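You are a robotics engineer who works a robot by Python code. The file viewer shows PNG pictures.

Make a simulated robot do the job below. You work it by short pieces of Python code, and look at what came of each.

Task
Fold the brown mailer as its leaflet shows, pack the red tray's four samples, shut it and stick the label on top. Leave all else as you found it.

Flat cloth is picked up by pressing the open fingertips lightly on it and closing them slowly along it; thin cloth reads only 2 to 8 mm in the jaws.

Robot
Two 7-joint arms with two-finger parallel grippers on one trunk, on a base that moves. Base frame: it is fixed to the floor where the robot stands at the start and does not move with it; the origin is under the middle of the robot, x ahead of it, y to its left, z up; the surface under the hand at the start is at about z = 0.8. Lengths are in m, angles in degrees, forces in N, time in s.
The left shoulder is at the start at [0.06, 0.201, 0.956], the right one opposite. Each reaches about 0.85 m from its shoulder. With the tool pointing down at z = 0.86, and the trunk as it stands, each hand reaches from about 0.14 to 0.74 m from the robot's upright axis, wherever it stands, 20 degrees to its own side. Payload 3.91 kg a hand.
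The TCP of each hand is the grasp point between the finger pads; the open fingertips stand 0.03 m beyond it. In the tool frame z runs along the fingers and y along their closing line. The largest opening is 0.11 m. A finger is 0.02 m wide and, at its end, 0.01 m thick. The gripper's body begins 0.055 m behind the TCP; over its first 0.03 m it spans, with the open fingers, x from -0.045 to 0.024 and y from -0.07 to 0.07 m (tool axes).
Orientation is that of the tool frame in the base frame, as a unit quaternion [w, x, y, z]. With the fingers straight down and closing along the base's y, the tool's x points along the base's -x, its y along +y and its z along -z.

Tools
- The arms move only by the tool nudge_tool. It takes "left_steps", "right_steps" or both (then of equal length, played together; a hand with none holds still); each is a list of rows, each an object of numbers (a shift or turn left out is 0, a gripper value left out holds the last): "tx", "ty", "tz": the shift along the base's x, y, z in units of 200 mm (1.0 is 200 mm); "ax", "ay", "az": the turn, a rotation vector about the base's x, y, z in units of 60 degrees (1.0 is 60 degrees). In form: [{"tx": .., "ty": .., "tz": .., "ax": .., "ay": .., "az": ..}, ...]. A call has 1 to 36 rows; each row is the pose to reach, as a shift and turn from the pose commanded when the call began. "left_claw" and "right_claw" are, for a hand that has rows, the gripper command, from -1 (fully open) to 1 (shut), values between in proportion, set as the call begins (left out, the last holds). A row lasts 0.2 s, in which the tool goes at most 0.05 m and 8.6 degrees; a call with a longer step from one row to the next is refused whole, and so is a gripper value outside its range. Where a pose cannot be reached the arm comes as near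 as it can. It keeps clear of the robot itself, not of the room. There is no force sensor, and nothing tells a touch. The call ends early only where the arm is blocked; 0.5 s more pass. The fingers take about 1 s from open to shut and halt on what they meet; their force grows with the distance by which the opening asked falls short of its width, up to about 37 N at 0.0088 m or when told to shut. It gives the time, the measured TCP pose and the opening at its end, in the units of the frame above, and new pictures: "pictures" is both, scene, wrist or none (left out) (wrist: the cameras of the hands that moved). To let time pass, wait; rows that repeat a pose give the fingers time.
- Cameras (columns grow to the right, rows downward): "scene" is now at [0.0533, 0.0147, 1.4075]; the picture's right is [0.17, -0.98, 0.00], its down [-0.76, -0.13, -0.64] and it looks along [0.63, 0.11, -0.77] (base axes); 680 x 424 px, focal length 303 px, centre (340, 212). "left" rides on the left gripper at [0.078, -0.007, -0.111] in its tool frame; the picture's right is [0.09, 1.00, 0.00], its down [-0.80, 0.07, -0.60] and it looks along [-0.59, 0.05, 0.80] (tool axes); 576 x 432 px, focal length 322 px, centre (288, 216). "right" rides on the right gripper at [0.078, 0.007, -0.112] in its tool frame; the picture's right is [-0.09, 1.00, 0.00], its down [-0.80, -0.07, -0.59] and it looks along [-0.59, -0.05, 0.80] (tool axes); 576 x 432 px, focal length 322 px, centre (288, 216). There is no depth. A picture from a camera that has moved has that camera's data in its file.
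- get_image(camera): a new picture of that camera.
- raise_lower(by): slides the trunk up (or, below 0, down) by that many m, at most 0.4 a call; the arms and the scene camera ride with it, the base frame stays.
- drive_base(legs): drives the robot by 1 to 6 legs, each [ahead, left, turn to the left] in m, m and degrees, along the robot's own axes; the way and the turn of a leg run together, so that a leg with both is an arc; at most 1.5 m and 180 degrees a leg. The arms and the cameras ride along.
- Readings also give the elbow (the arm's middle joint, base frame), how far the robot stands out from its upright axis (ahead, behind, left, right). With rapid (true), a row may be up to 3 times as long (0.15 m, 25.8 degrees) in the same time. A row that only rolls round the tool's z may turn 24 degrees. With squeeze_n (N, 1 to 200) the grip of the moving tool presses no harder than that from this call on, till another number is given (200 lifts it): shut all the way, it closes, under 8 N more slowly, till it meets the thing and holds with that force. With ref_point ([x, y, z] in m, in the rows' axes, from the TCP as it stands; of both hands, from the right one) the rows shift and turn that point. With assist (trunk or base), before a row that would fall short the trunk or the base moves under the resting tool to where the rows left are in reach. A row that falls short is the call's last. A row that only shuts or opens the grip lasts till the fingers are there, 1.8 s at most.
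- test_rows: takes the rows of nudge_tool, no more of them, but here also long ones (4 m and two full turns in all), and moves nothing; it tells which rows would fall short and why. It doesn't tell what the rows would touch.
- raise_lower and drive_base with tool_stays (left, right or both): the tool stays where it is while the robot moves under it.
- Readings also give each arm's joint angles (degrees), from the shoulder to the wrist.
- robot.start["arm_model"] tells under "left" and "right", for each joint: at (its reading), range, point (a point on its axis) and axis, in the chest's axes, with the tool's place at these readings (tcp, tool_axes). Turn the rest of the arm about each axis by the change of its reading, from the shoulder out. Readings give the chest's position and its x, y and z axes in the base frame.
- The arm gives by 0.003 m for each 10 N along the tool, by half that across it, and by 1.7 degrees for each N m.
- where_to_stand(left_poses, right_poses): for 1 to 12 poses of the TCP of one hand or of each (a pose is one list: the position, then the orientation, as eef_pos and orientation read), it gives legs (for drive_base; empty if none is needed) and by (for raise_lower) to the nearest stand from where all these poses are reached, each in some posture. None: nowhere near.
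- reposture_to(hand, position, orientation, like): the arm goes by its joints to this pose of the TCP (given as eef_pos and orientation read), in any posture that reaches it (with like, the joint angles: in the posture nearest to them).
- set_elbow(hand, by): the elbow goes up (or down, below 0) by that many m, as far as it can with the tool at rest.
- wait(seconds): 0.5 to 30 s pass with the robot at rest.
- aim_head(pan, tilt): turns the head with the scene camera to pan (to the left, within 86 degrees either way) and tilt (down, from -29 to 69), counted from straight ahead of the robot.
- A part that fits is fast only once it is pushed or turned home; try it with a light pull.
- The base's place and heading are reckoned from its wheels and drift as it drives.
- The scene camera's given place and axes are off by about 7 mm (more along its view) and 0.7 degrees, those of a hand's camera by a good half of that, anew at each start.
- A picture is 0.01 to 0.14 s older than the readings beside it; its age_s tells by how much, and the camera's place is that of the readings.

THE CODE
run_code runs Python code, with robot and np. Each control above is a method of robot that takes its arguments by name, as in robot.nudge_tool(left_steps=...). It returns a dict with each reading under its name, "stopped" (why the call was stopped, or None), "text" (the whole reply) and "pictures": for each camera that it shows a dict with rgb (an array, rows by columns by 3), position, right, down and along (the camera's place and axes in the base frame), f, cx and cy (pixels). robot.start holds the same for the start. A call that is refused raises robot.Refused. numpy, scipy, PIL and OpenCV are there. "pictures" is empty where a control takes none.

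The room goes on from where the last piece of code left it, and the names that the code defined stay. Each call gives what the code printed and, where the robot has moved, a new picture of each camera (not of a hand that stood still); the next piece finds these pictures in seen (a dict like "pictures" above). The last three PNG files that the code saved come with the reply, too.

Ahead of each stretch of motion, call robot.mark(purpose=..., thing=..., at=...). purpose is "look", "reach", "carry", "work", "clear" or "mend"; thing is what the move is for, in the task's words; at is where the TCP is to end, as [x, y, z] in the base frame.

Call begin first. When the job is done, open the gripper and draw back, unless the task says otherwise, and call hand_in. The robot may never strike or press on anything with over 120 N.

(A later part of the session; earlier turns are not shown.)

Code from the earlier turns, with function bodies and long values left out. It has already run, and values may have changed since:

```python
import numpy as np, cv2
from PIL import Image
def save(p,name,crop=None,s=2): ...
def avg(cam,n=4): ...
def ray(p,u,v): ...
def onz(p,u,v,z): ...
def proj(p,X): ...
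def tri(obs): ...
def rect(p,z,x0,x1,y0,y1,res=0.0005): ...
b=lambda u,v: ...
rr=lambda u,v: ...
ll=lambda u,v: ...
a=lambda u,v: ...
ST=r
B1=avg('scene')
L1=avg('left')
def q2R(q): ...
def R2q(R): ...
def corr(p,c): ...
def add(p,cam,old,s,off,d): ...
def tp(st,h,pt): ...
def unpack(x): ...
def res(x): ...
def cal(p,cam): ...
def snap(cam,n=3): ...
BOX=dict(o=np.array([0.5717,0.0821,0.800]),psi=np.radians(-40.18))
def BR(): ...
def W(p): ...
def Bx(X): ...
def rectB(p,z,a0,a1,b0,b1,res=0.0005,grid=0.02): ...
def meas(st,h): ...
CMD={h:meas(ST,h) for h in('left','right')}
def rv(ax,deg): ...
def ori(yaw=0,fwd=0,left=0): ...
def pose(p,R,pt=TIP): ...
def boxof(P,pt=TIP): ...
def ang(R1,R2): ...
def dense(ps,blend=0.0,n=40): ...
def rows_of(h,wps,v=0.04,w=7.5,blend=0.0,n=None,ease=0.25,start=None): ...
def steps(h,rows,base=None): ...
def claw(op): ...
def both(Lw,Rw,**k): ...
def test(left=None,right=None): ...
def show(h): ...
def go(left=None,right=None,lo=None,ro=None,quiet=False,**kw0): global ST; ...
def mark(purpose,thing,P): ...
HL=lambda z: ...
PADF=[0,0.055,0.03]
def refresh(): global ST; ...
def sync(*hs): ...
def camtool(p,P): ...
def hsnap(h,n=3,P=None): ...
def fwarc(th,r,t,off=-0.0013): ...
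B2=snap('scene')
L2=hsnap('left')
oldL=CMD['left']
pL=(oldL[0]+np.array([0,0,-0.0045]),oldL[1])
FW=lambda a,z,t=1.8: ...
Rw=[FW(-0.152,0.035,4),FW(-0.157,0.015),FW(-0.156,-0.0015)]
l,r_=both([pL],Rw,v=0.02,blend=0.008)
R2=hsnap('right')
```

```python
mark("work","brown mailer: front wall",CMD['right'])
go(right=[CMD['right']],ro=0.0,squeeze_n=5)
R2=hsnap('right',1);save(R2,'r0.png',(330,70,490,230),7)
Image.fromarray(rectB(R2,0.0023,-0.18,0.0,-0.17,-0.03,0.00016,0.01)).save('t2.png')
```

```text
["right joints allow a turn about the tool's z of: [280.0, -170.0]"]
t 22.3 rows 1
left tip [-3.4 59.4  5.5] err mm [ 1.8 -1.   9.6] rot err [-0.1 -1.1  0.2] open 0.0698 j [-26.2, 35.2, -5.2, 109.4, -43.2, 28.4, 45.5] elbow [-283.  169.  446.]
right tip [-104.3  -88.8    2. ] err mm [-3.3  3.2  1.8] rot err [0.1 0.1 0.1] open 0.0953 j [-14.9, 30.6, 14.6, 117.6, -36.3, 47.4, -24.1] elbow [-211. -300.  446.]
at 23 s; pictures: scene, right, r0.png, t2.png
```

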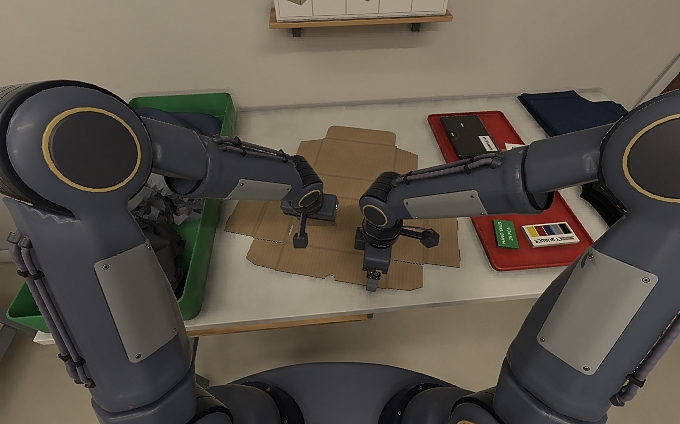

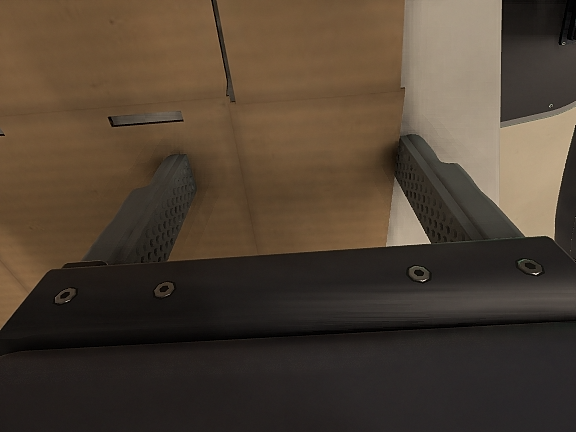

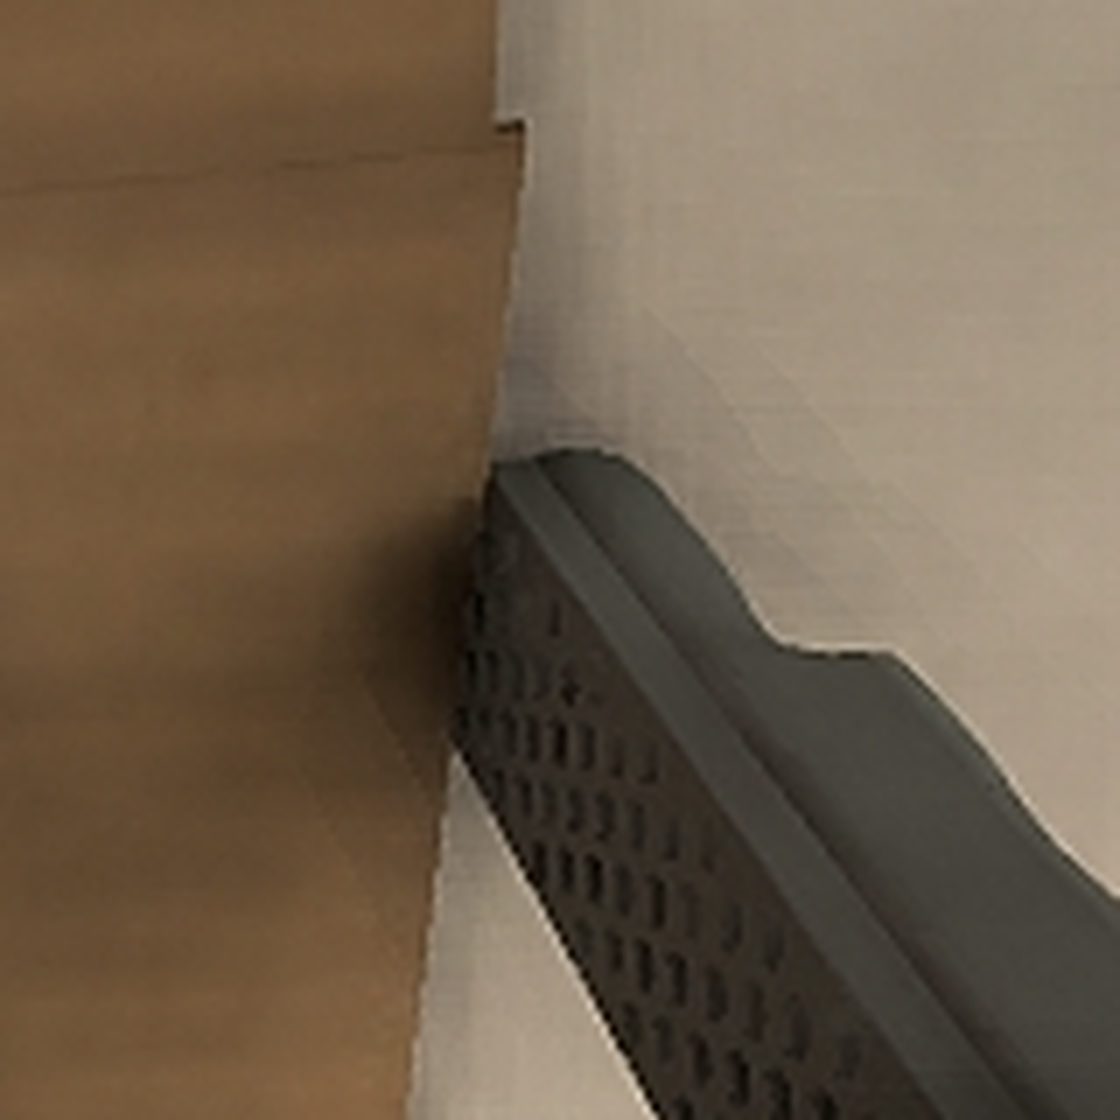

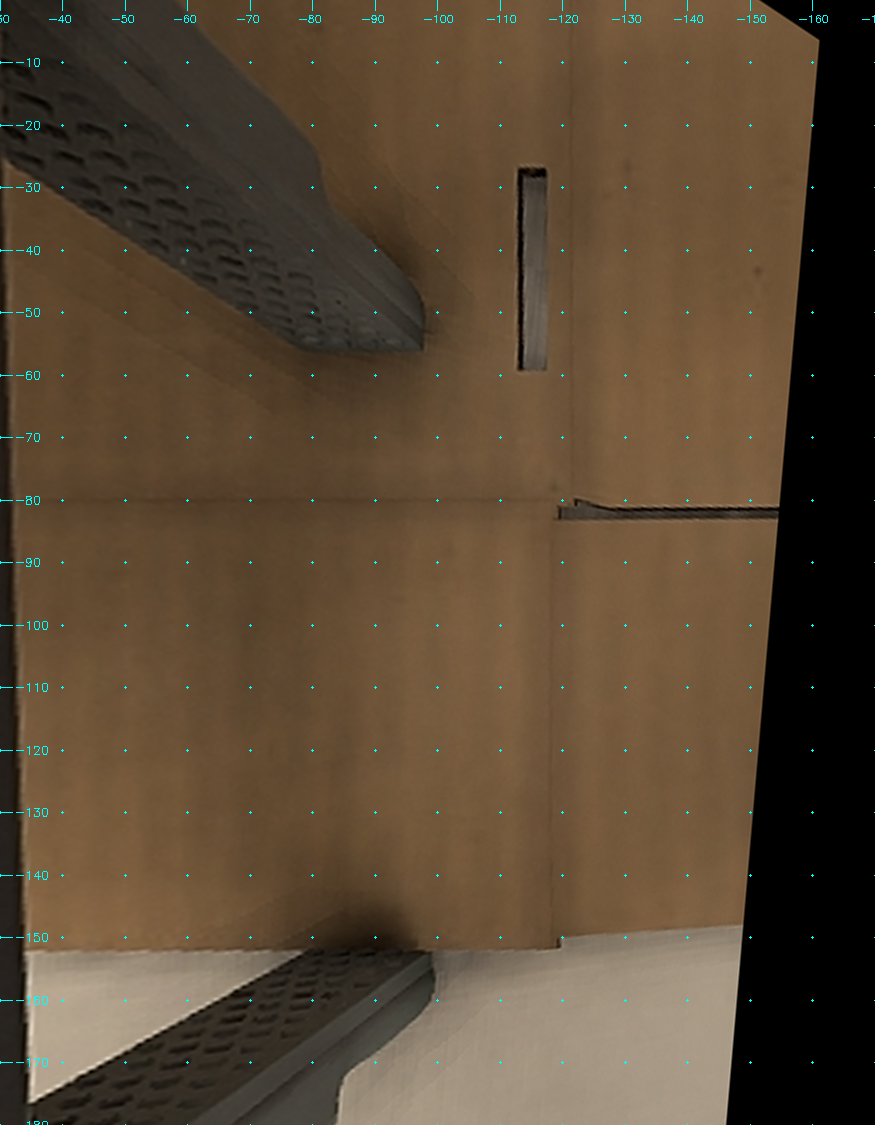

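```python
PF=[0,0.0477,0.03];print(boxof(CMD['right'],PF)[0])
def fwarc(th,r,t,off=-0.0013,PF=PF):
    c,s=np.cos(np.radians(th)),np.sin(np.radians(th))
    return pose([-0.080-r*c+off*s,-0.092,0.0013+r*s+off*c],ori(90,t),PF)
rows=[fwarc(th,0.0683,1.8) for th in(1.5,5,10,15)]
mark("work","brown mailer: front wall",rows[-1])
go(right=rows)
R2=hsnap('right',1);save(R2,'r0.png',(330,70,490,230),7)
```

```text
[-0.1487 -0.092  -0.0013]
["right joints allow a turn about the tool's z of: [280.0, -170.0]"]
t 24.7 rows 4
left tip [-2.6 60.1  5.5] err mm [ 2.7 -0.3  9.6] rot err [-0.  -1.1  0.6] open 0.0699 j [-26.4, 35.2, -5.4, 109.3, -43.2, 28.4, 45.9] elbow [-283.  169.  446.]
right tip [-97.6 -91.9  17. ] err mm [ 1.   0.1 -2.2] rot err [ 0.3  0.1 -0.1] open 0.0819 j [-14.4, 28.7, 15.5, 116.1, -34.5, 50.1, -26.1] elbow [-221. -312.  449.]
at 25 s; pictures: scene, right, r0.png
```

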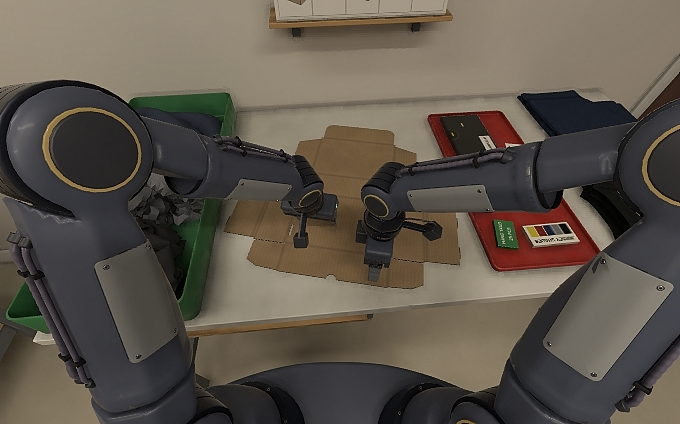

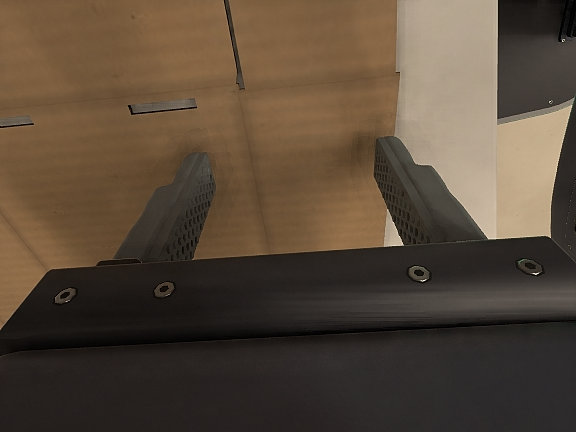

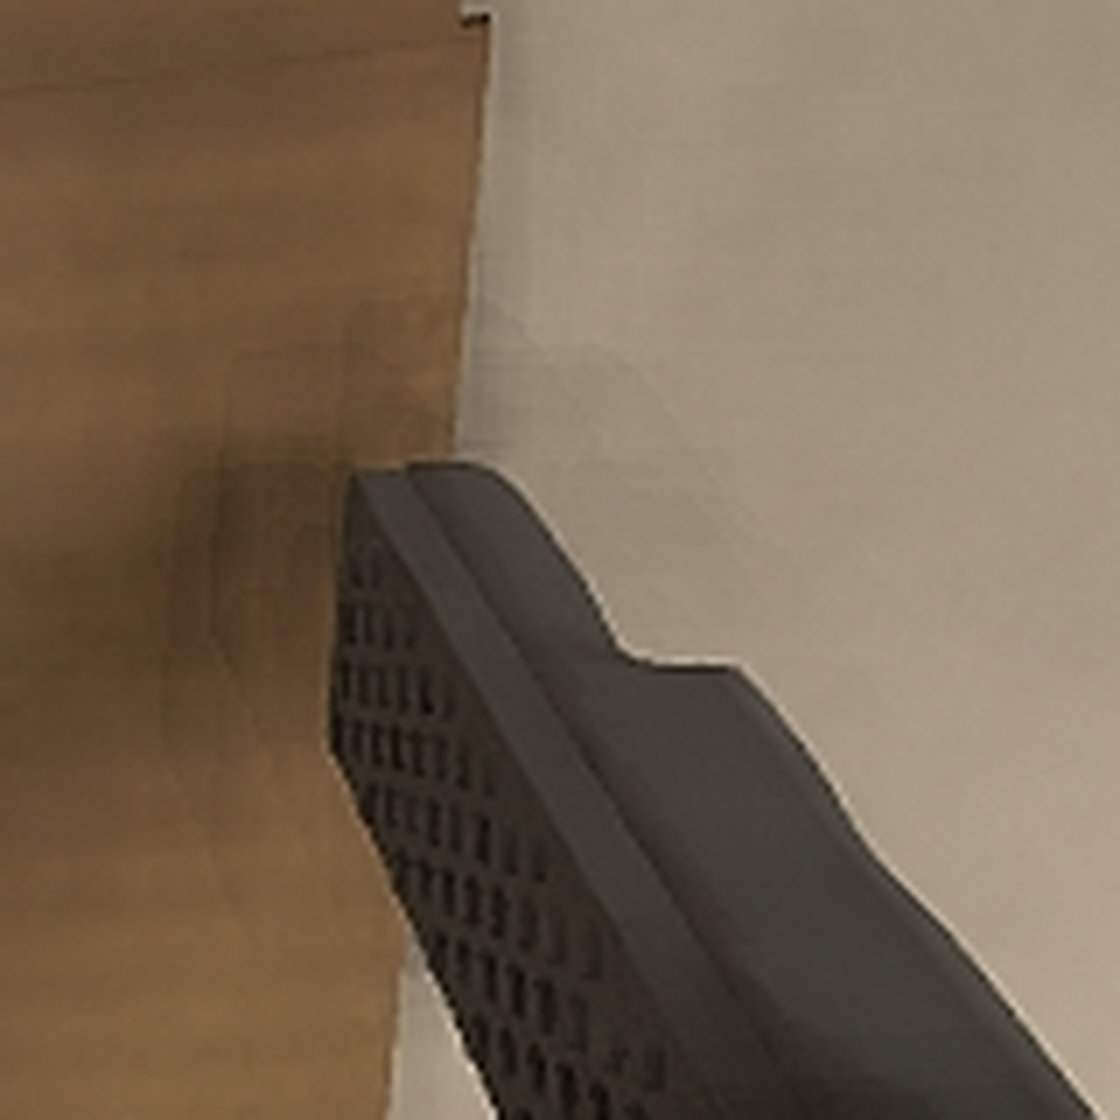

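```python
R2=hsnap('right',3);B2=snap('scene')
Image.fromarray(rectB(R2,0.0023,-0.18,0.06,-0.19,-0.01,0.00018,0.01)).save('t2.png')
Image.fromarray(rectB(B2,0.0023,-0.22,0.42,-0.36,0.36,0.0005)).save('t1.png')
save(B2,'b0.png',(230,230,470,310),7)
```

```text
at 28 s; pictures: t2.png, t1.png, b0.png
```

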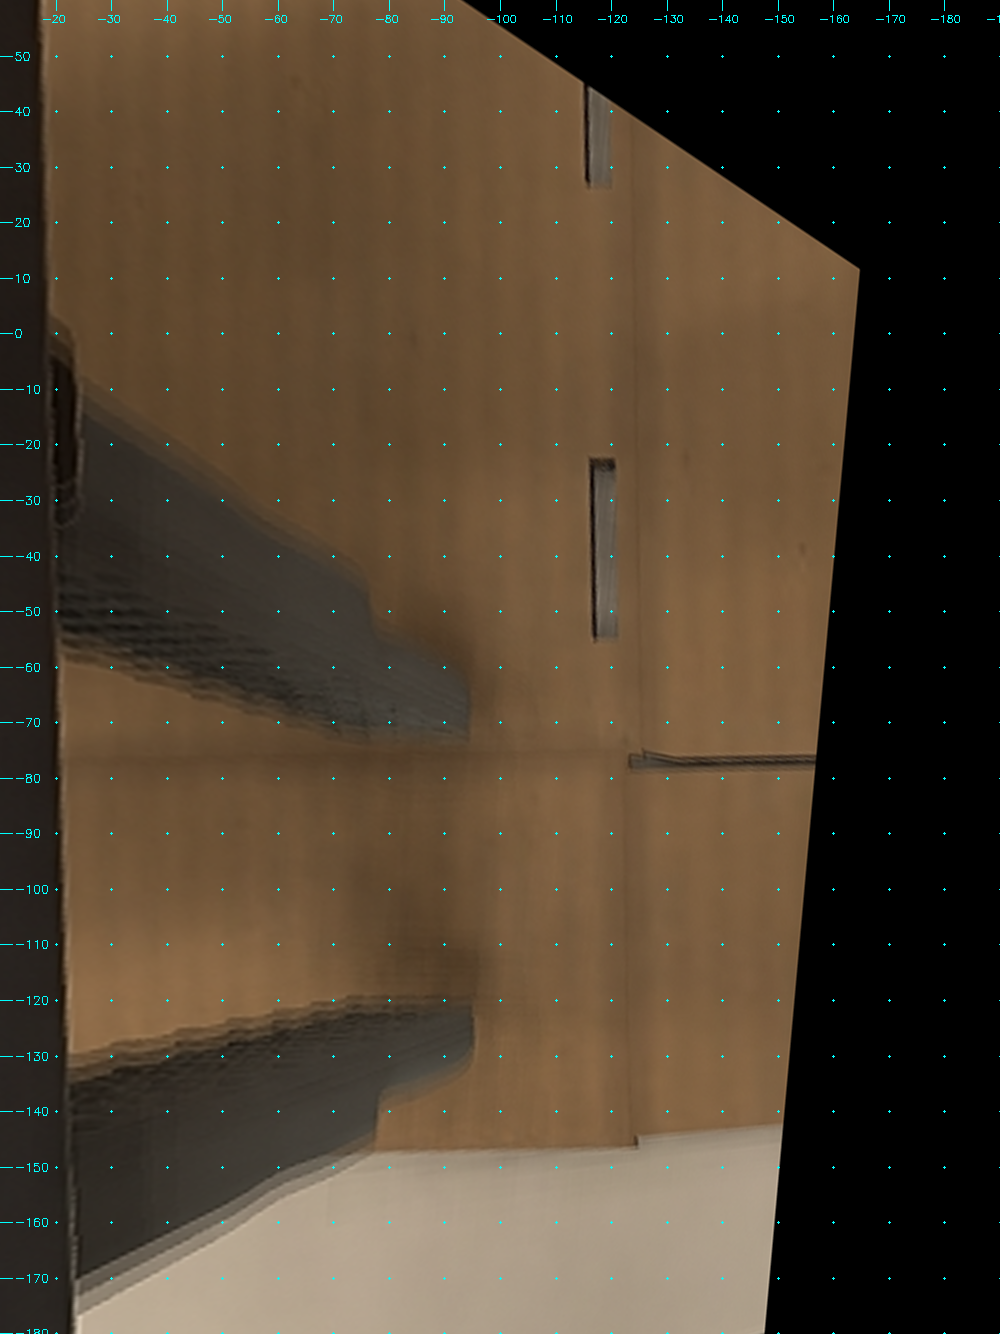

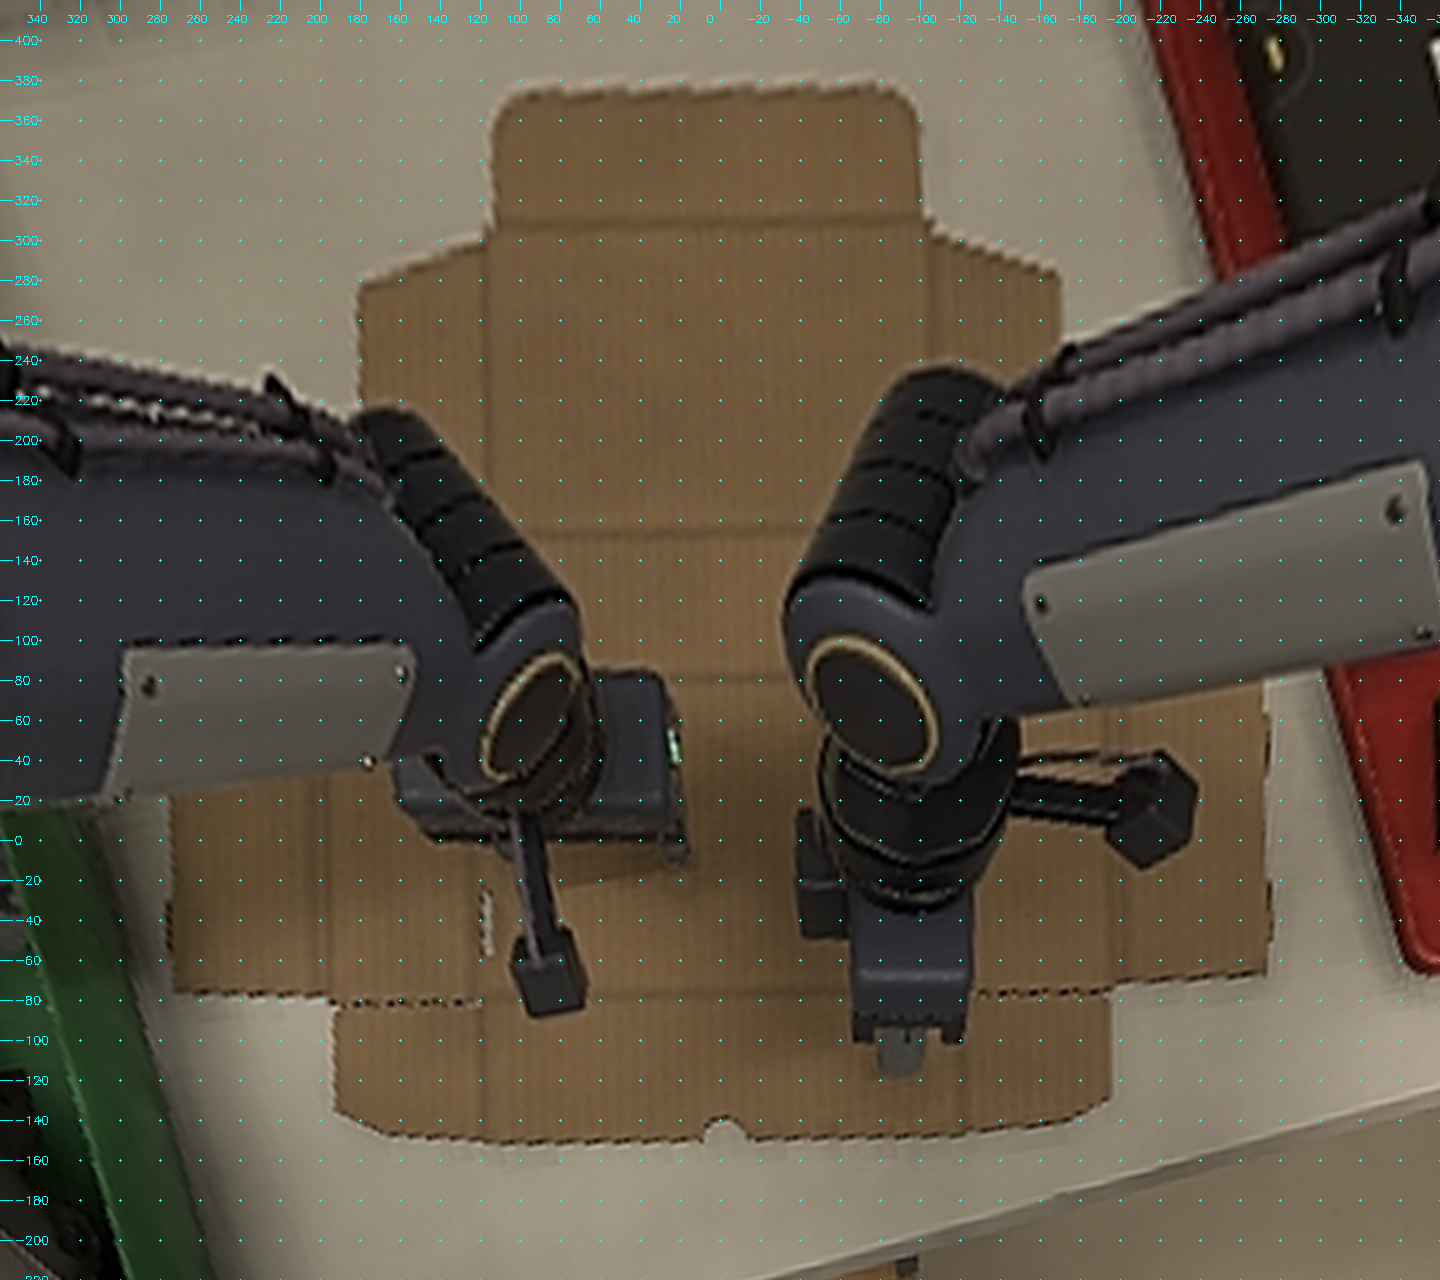

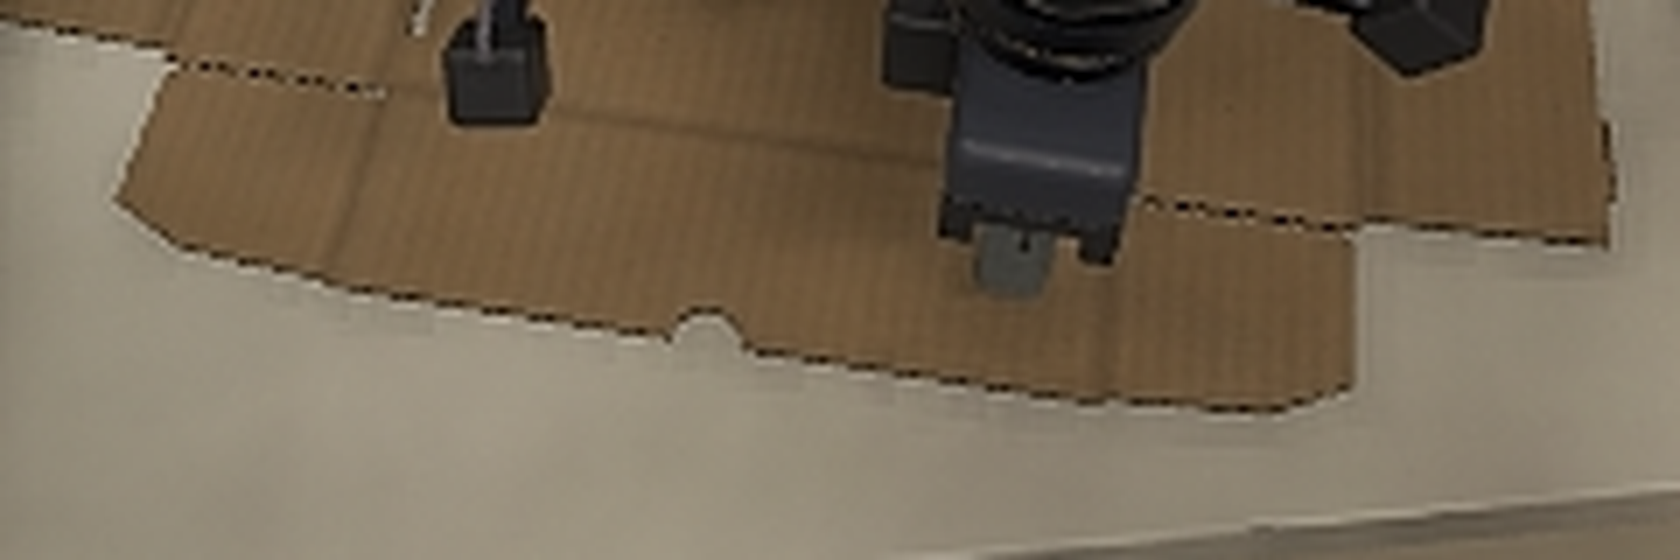

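```python
BOX['o']=W([0.0020,-0.0010,0]);BOX['psi']+=np.radians(0.95)
print(BOX,np.degrees(BOX['psi']))
B1c=cal(B1,'scene');B2=snap('scene')
keep=dict(BOX)
BOX.update(o=np.array([0.5717,0.0821,0.8]),psi=np.radians(-24.0))
Image.fromarray(rectB(B1c,0.0,-0.35,0.55,-0.75,0.5,0.0008,0.05)).save('t1.png')
Image.fromarray(rectB(B2,0.0,-0.35,0.55,-0.75,0.5,0.0008,0.05)).save('t2.png')
# bin rim from scene and left pictures
L1c=cal(L1,'left')
for z in(0.88,0.89,0.9,0.91,0.92):
    print(z,[Bx(onz(L1c,u/3,v/3,z)).round(3) for u,v in[(1098,5),(1022,770)]],[Bx(onz(B1c,140+u/4,40+v/4,z)).round(3) for u,v in[(178,1000),(300,500)]])
BOX.update(keep)
```

```text
{'o': array([0.575 , 0.0776, 0.8   ]), 'psi': np.float64(-0.6716026961674181)} -38.480000000000004
0.88 [array([-0.025,  0.303,  0.08 ]), array([0.188, 0.306, 0.08 ])] [array([-0.175,  0.302,  0.08 ]), array([0.15 , 0.301, 0.08 ])]
0.89 [array([-0.025,  0.301,  0.09 ]), array([0.179, 0.304, 0.09 ])] [array([-0.18 ,  0.297,  0.09 ]), array([0.139, 0.296, 0.09 ])]
0.9 [array([-0.025,  0.299,  0.1  ]), array([0.169, 0.301, 0.1  ])] [array([-0.185,  0.292,  0.1  ]), array([0.128, 0.291, 0.1  ])]
0.91 [array([-0.026,  0.297,  0.11 ]), array([0.16 , 0.299, 0.11 ])] [array([-0.19 ,  0.287,  0.11 ]), array([0.117, 0.286, 0.11 ])]
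0.92 [array([-0.026,  0.295,  0.12 ]), array([0.151, 0.297, 0.12 ])] [array([-0.195,  0.282,  0.12 ]), array([0.106, 0.281, 0.12 ])]
at 30 s; pictures: t1.png, t2.png
```

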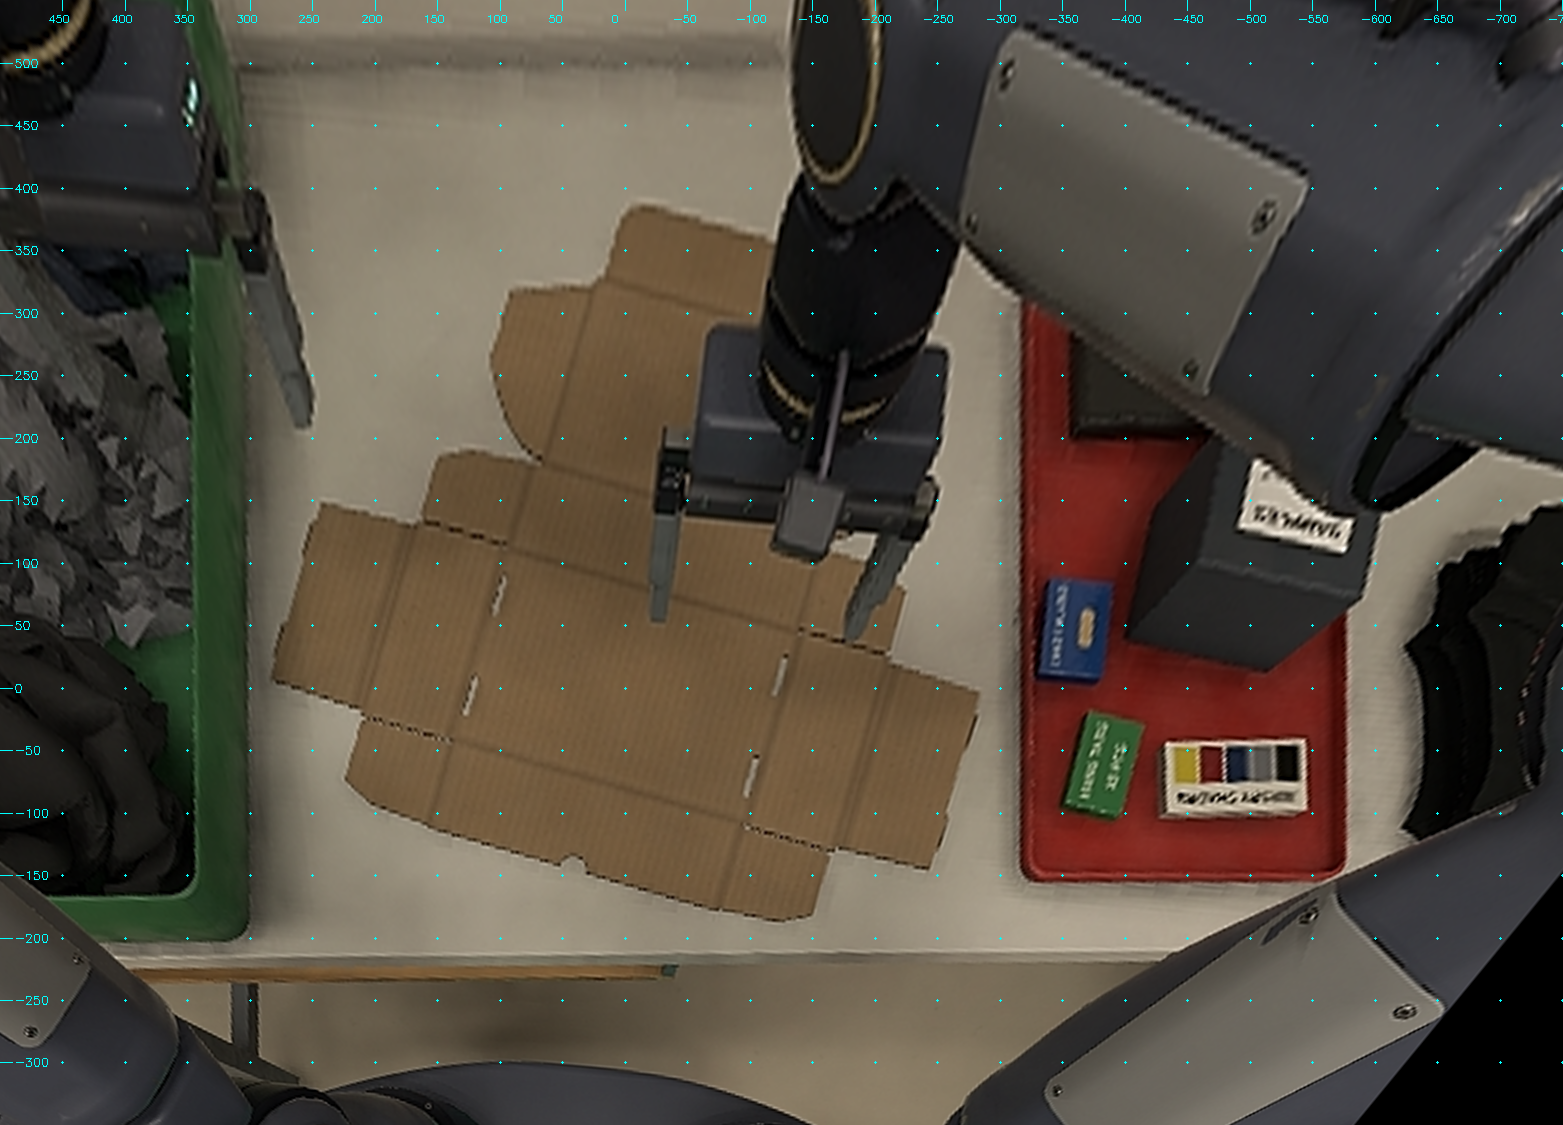

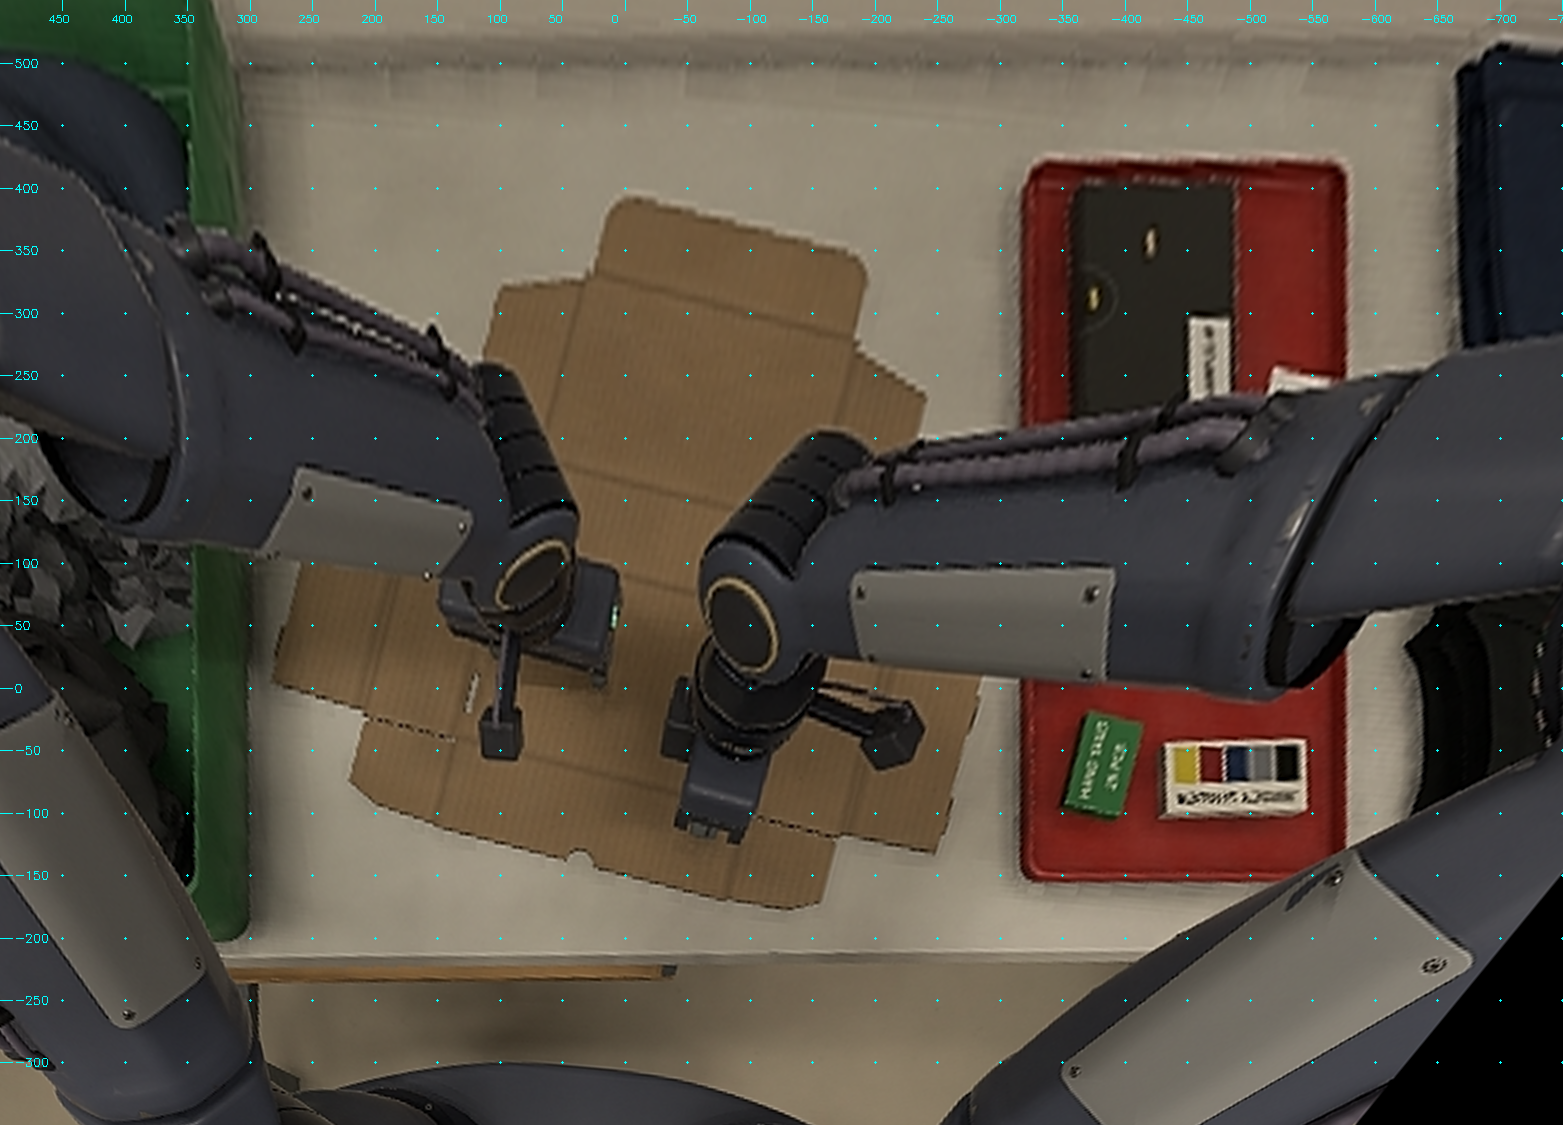

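```python
TAB=dict(o=np.array([0.5717,0.0821,0.8]),psi=np.radians(-24.0))
PADR=[0,-0.055,0.03];PADL=[0,0.055,0.03]
EP=lambda b,z,t=1.6,a=-0.112:pose([a,b,z],ori(0,0,t),PADR)
Rw=[pose([-0.108,-0.12,0.035],ori(45,0,0)),EP(-0.2,0.022),EP(-0.1995,-0.0022)]
r_=rows_of('right',Rw,v=0.025,w=12,blend=0.01)
r_=rows_of('right',Rw,v=0.025,w=7.8,blend=0.01);print(len(r_))
mark("reach","brown mailer: front wall, by its right ear",Rw[-1])
go(right=r_,ro=0.11,squeeze_n=200)
R2=hsnap('right')
Image.fromarray(rectB(R2,0.0023,-0.18,0.0,-0.24,-0.06,0.00016,0.01)).save('t2.png')
```

```text
15
["right joints allow a turn about the tool's z of: [210.0, -250.0]"]
t 33.0 rows 15
left tip [-3.5 61.2  5.5] err mm [ 2.7 -0.3  9.6] rot err [-0.  -1.1  0.6] open 0.0699 j [-26.5, 35.3, -5.4, 109.3, -43.3, 28.3, 46.0] elbow [-282.  174.  445.]
right tip [-110.4 -144.1    1.8] err mm [1.6 0.5 2.5] rot err [-0.1 -0.3  0. ] open 0.1095 j [-21.4, 23.3, -4.0, 123.0, -25.1, 41.8, 46.5] elbow [-257. -303.  465.]
at 33 s; pictures: scene, right, t2.png
```

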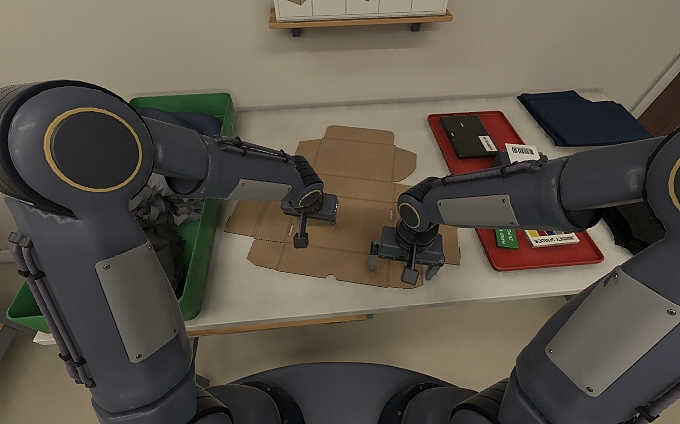

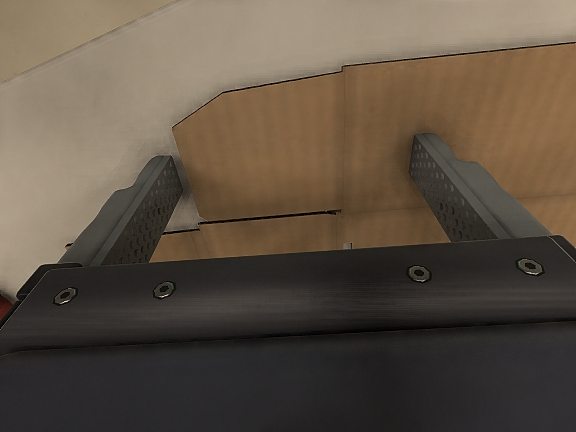

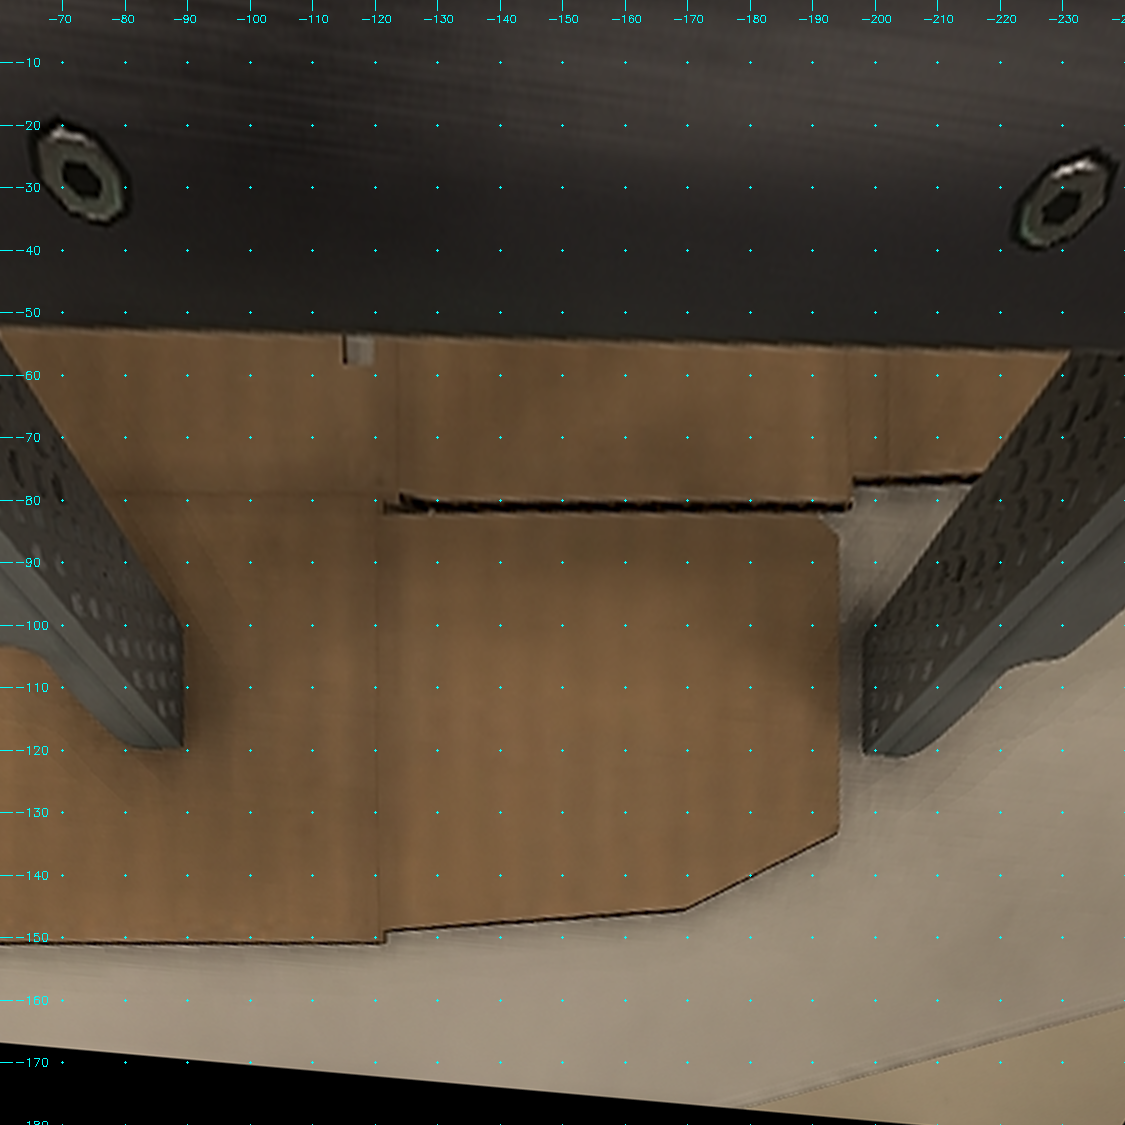

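```python
rows=[EP(-0.195,-0.0022),EP(-0.192,-0.002),EP(-0.1915,-0.001),EP(-0.191,0.002),EP(-0.1903,0.006),EP(-0.1897,0.009)]
mark("work","brown mailer: front wall, by its right ear",rows[-1])
go(right=rows,pictures='wrist')
save(ST['pictures']['right'],'r0.png',(130,50,370,250),6)
```

```text
["right joints allow a turn about the tool's z of: [200.0, -260.0]"]
t 34.6 rows 6
left tip [-3.8 61.4  5.5] err mm [ 2.4 -0.1  9.6] rot err [-0.1 -1.   0.2] open 0.0699 j [-26.1, 35.1, -5.2, 109.4, -43.2, 28.4, 45.4] elbow [-283.  174.  442.]
right tip [-112.2 -138.4    7.6] err mm [-0.2 -3.6 -2.9] rot err [-0.8  0.1 -0.3] open 0.1101 j [-22.7, 23.1, -3.5, 122.1, -24.5, 44.0, 47.7] elbow [-260. -305.  467.]
at 35 s; pictures: scene, right, r0.png
```

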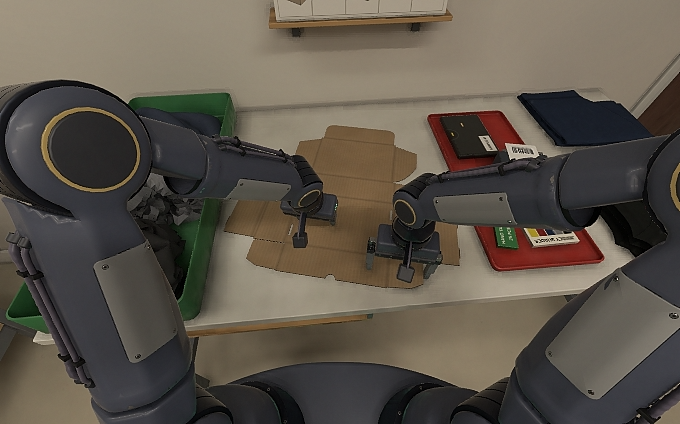

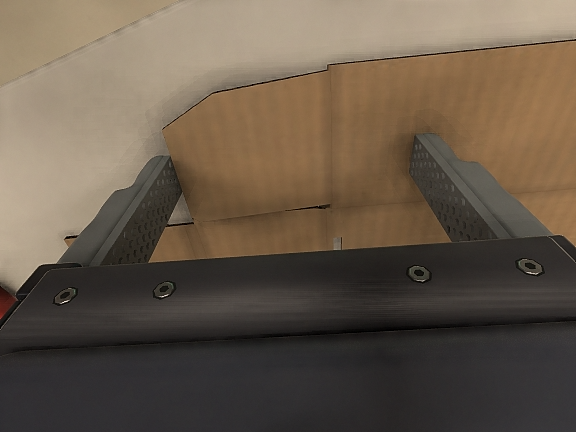

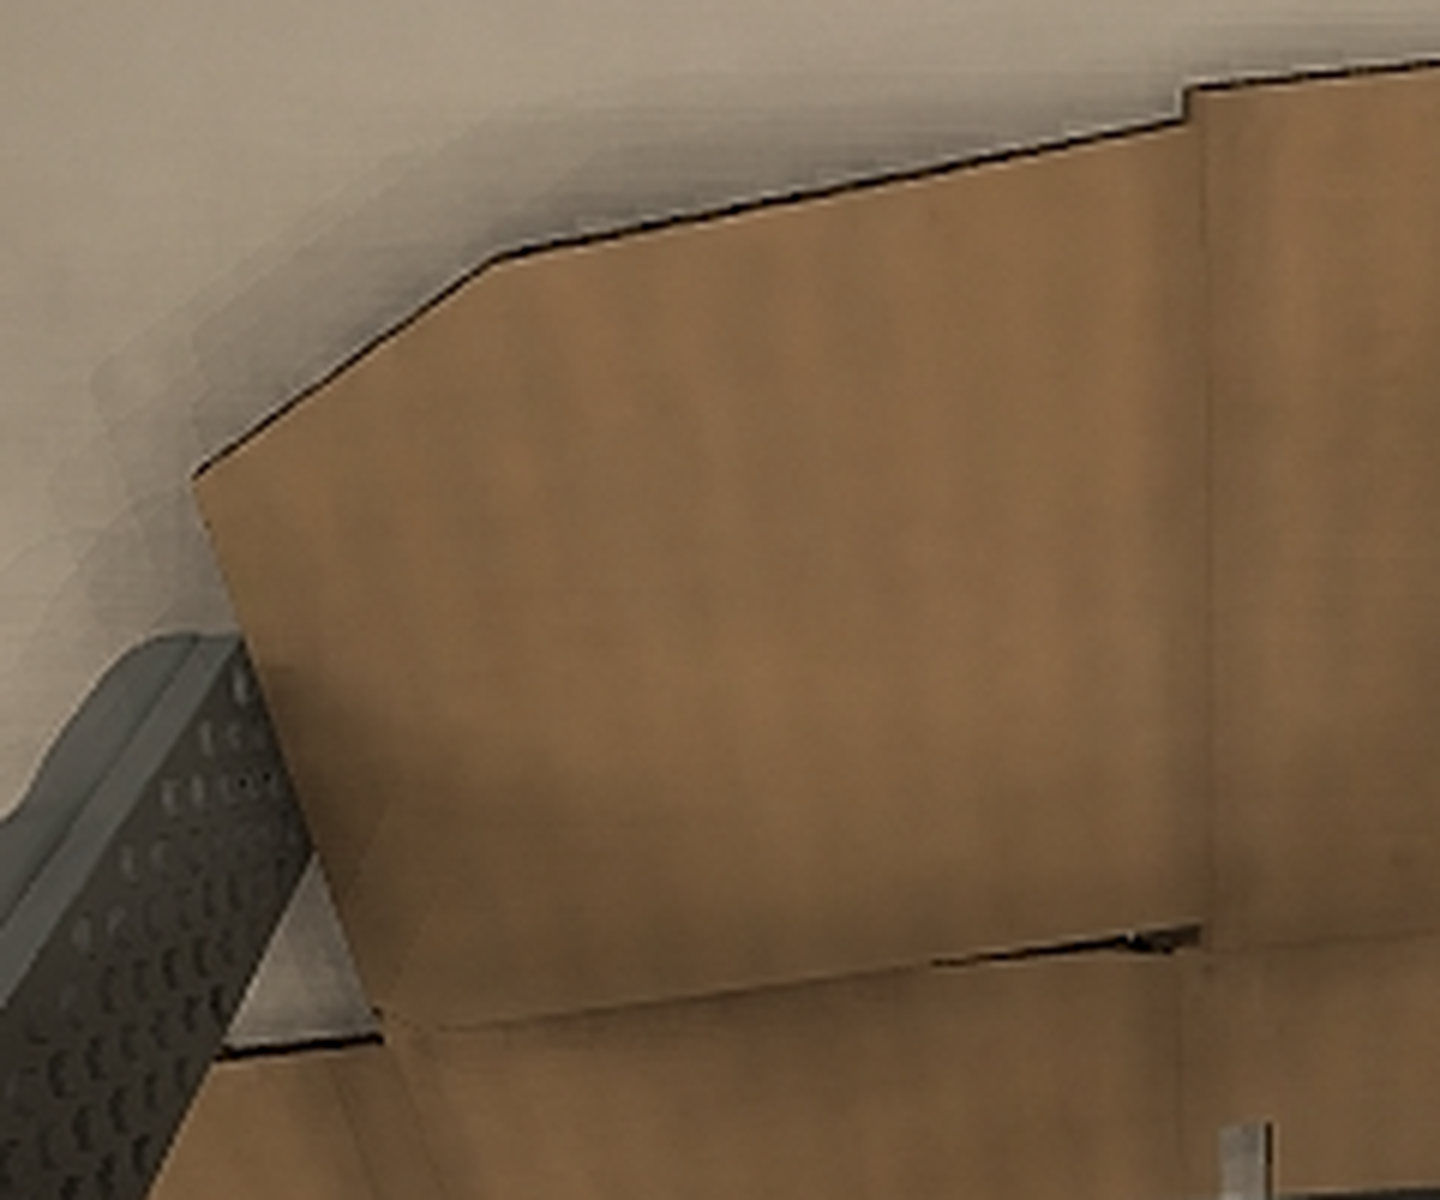

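```python
def eararc(ph,r,t,off=-0.001,a=-0.112):
    c,s=np.cos(np.radians(ph)),np.sin(np.radians(ph))
    return pose([a,-0.120-r*c+off*s,0.0012+r*s+off*c],ori(0,0,t),PADR)
rows=[eararc(ph,r,t) for ph,r,t in[(12,0.0705,4),(19,0.071,9),(27,0.071,15),(35,0.071,21),(42,0.0705,27),(47,0.070,31)]]
mark("work","brown mailer: front wall, by its right ear",rows[-1])
go(right=rows)
R2=hsnap('right');save(R2,'r0.png',(100,30,460,270),4)
```

```text
["right joints allow a turn about the tool's z of: [170.0, -180.0]"]
t 36.2 rows 6
left tip [-3.5 61.7  6.4] err mm [ 2.7  0.2 10.5] rot err [ 0.1 -1.1 -0. ] open 0.0705 j [-26.0, 35.2, -5.2, 109.4, -43.3, 28.2, 45.3] elbow [-283.  174.  442.]
right tip [-112.8 -124.4   79.4] err mm [-0.8 -3.1 -0.6] rot err [-1.4  0.3 -0.6] open 0.1101 j [-1.2, 7.9, 4.8, 123.9, 11.7, 43.4, 6.3] elbow [-325. -372.  471.]
at 36 s; pictures: scene, right, r0.png
```

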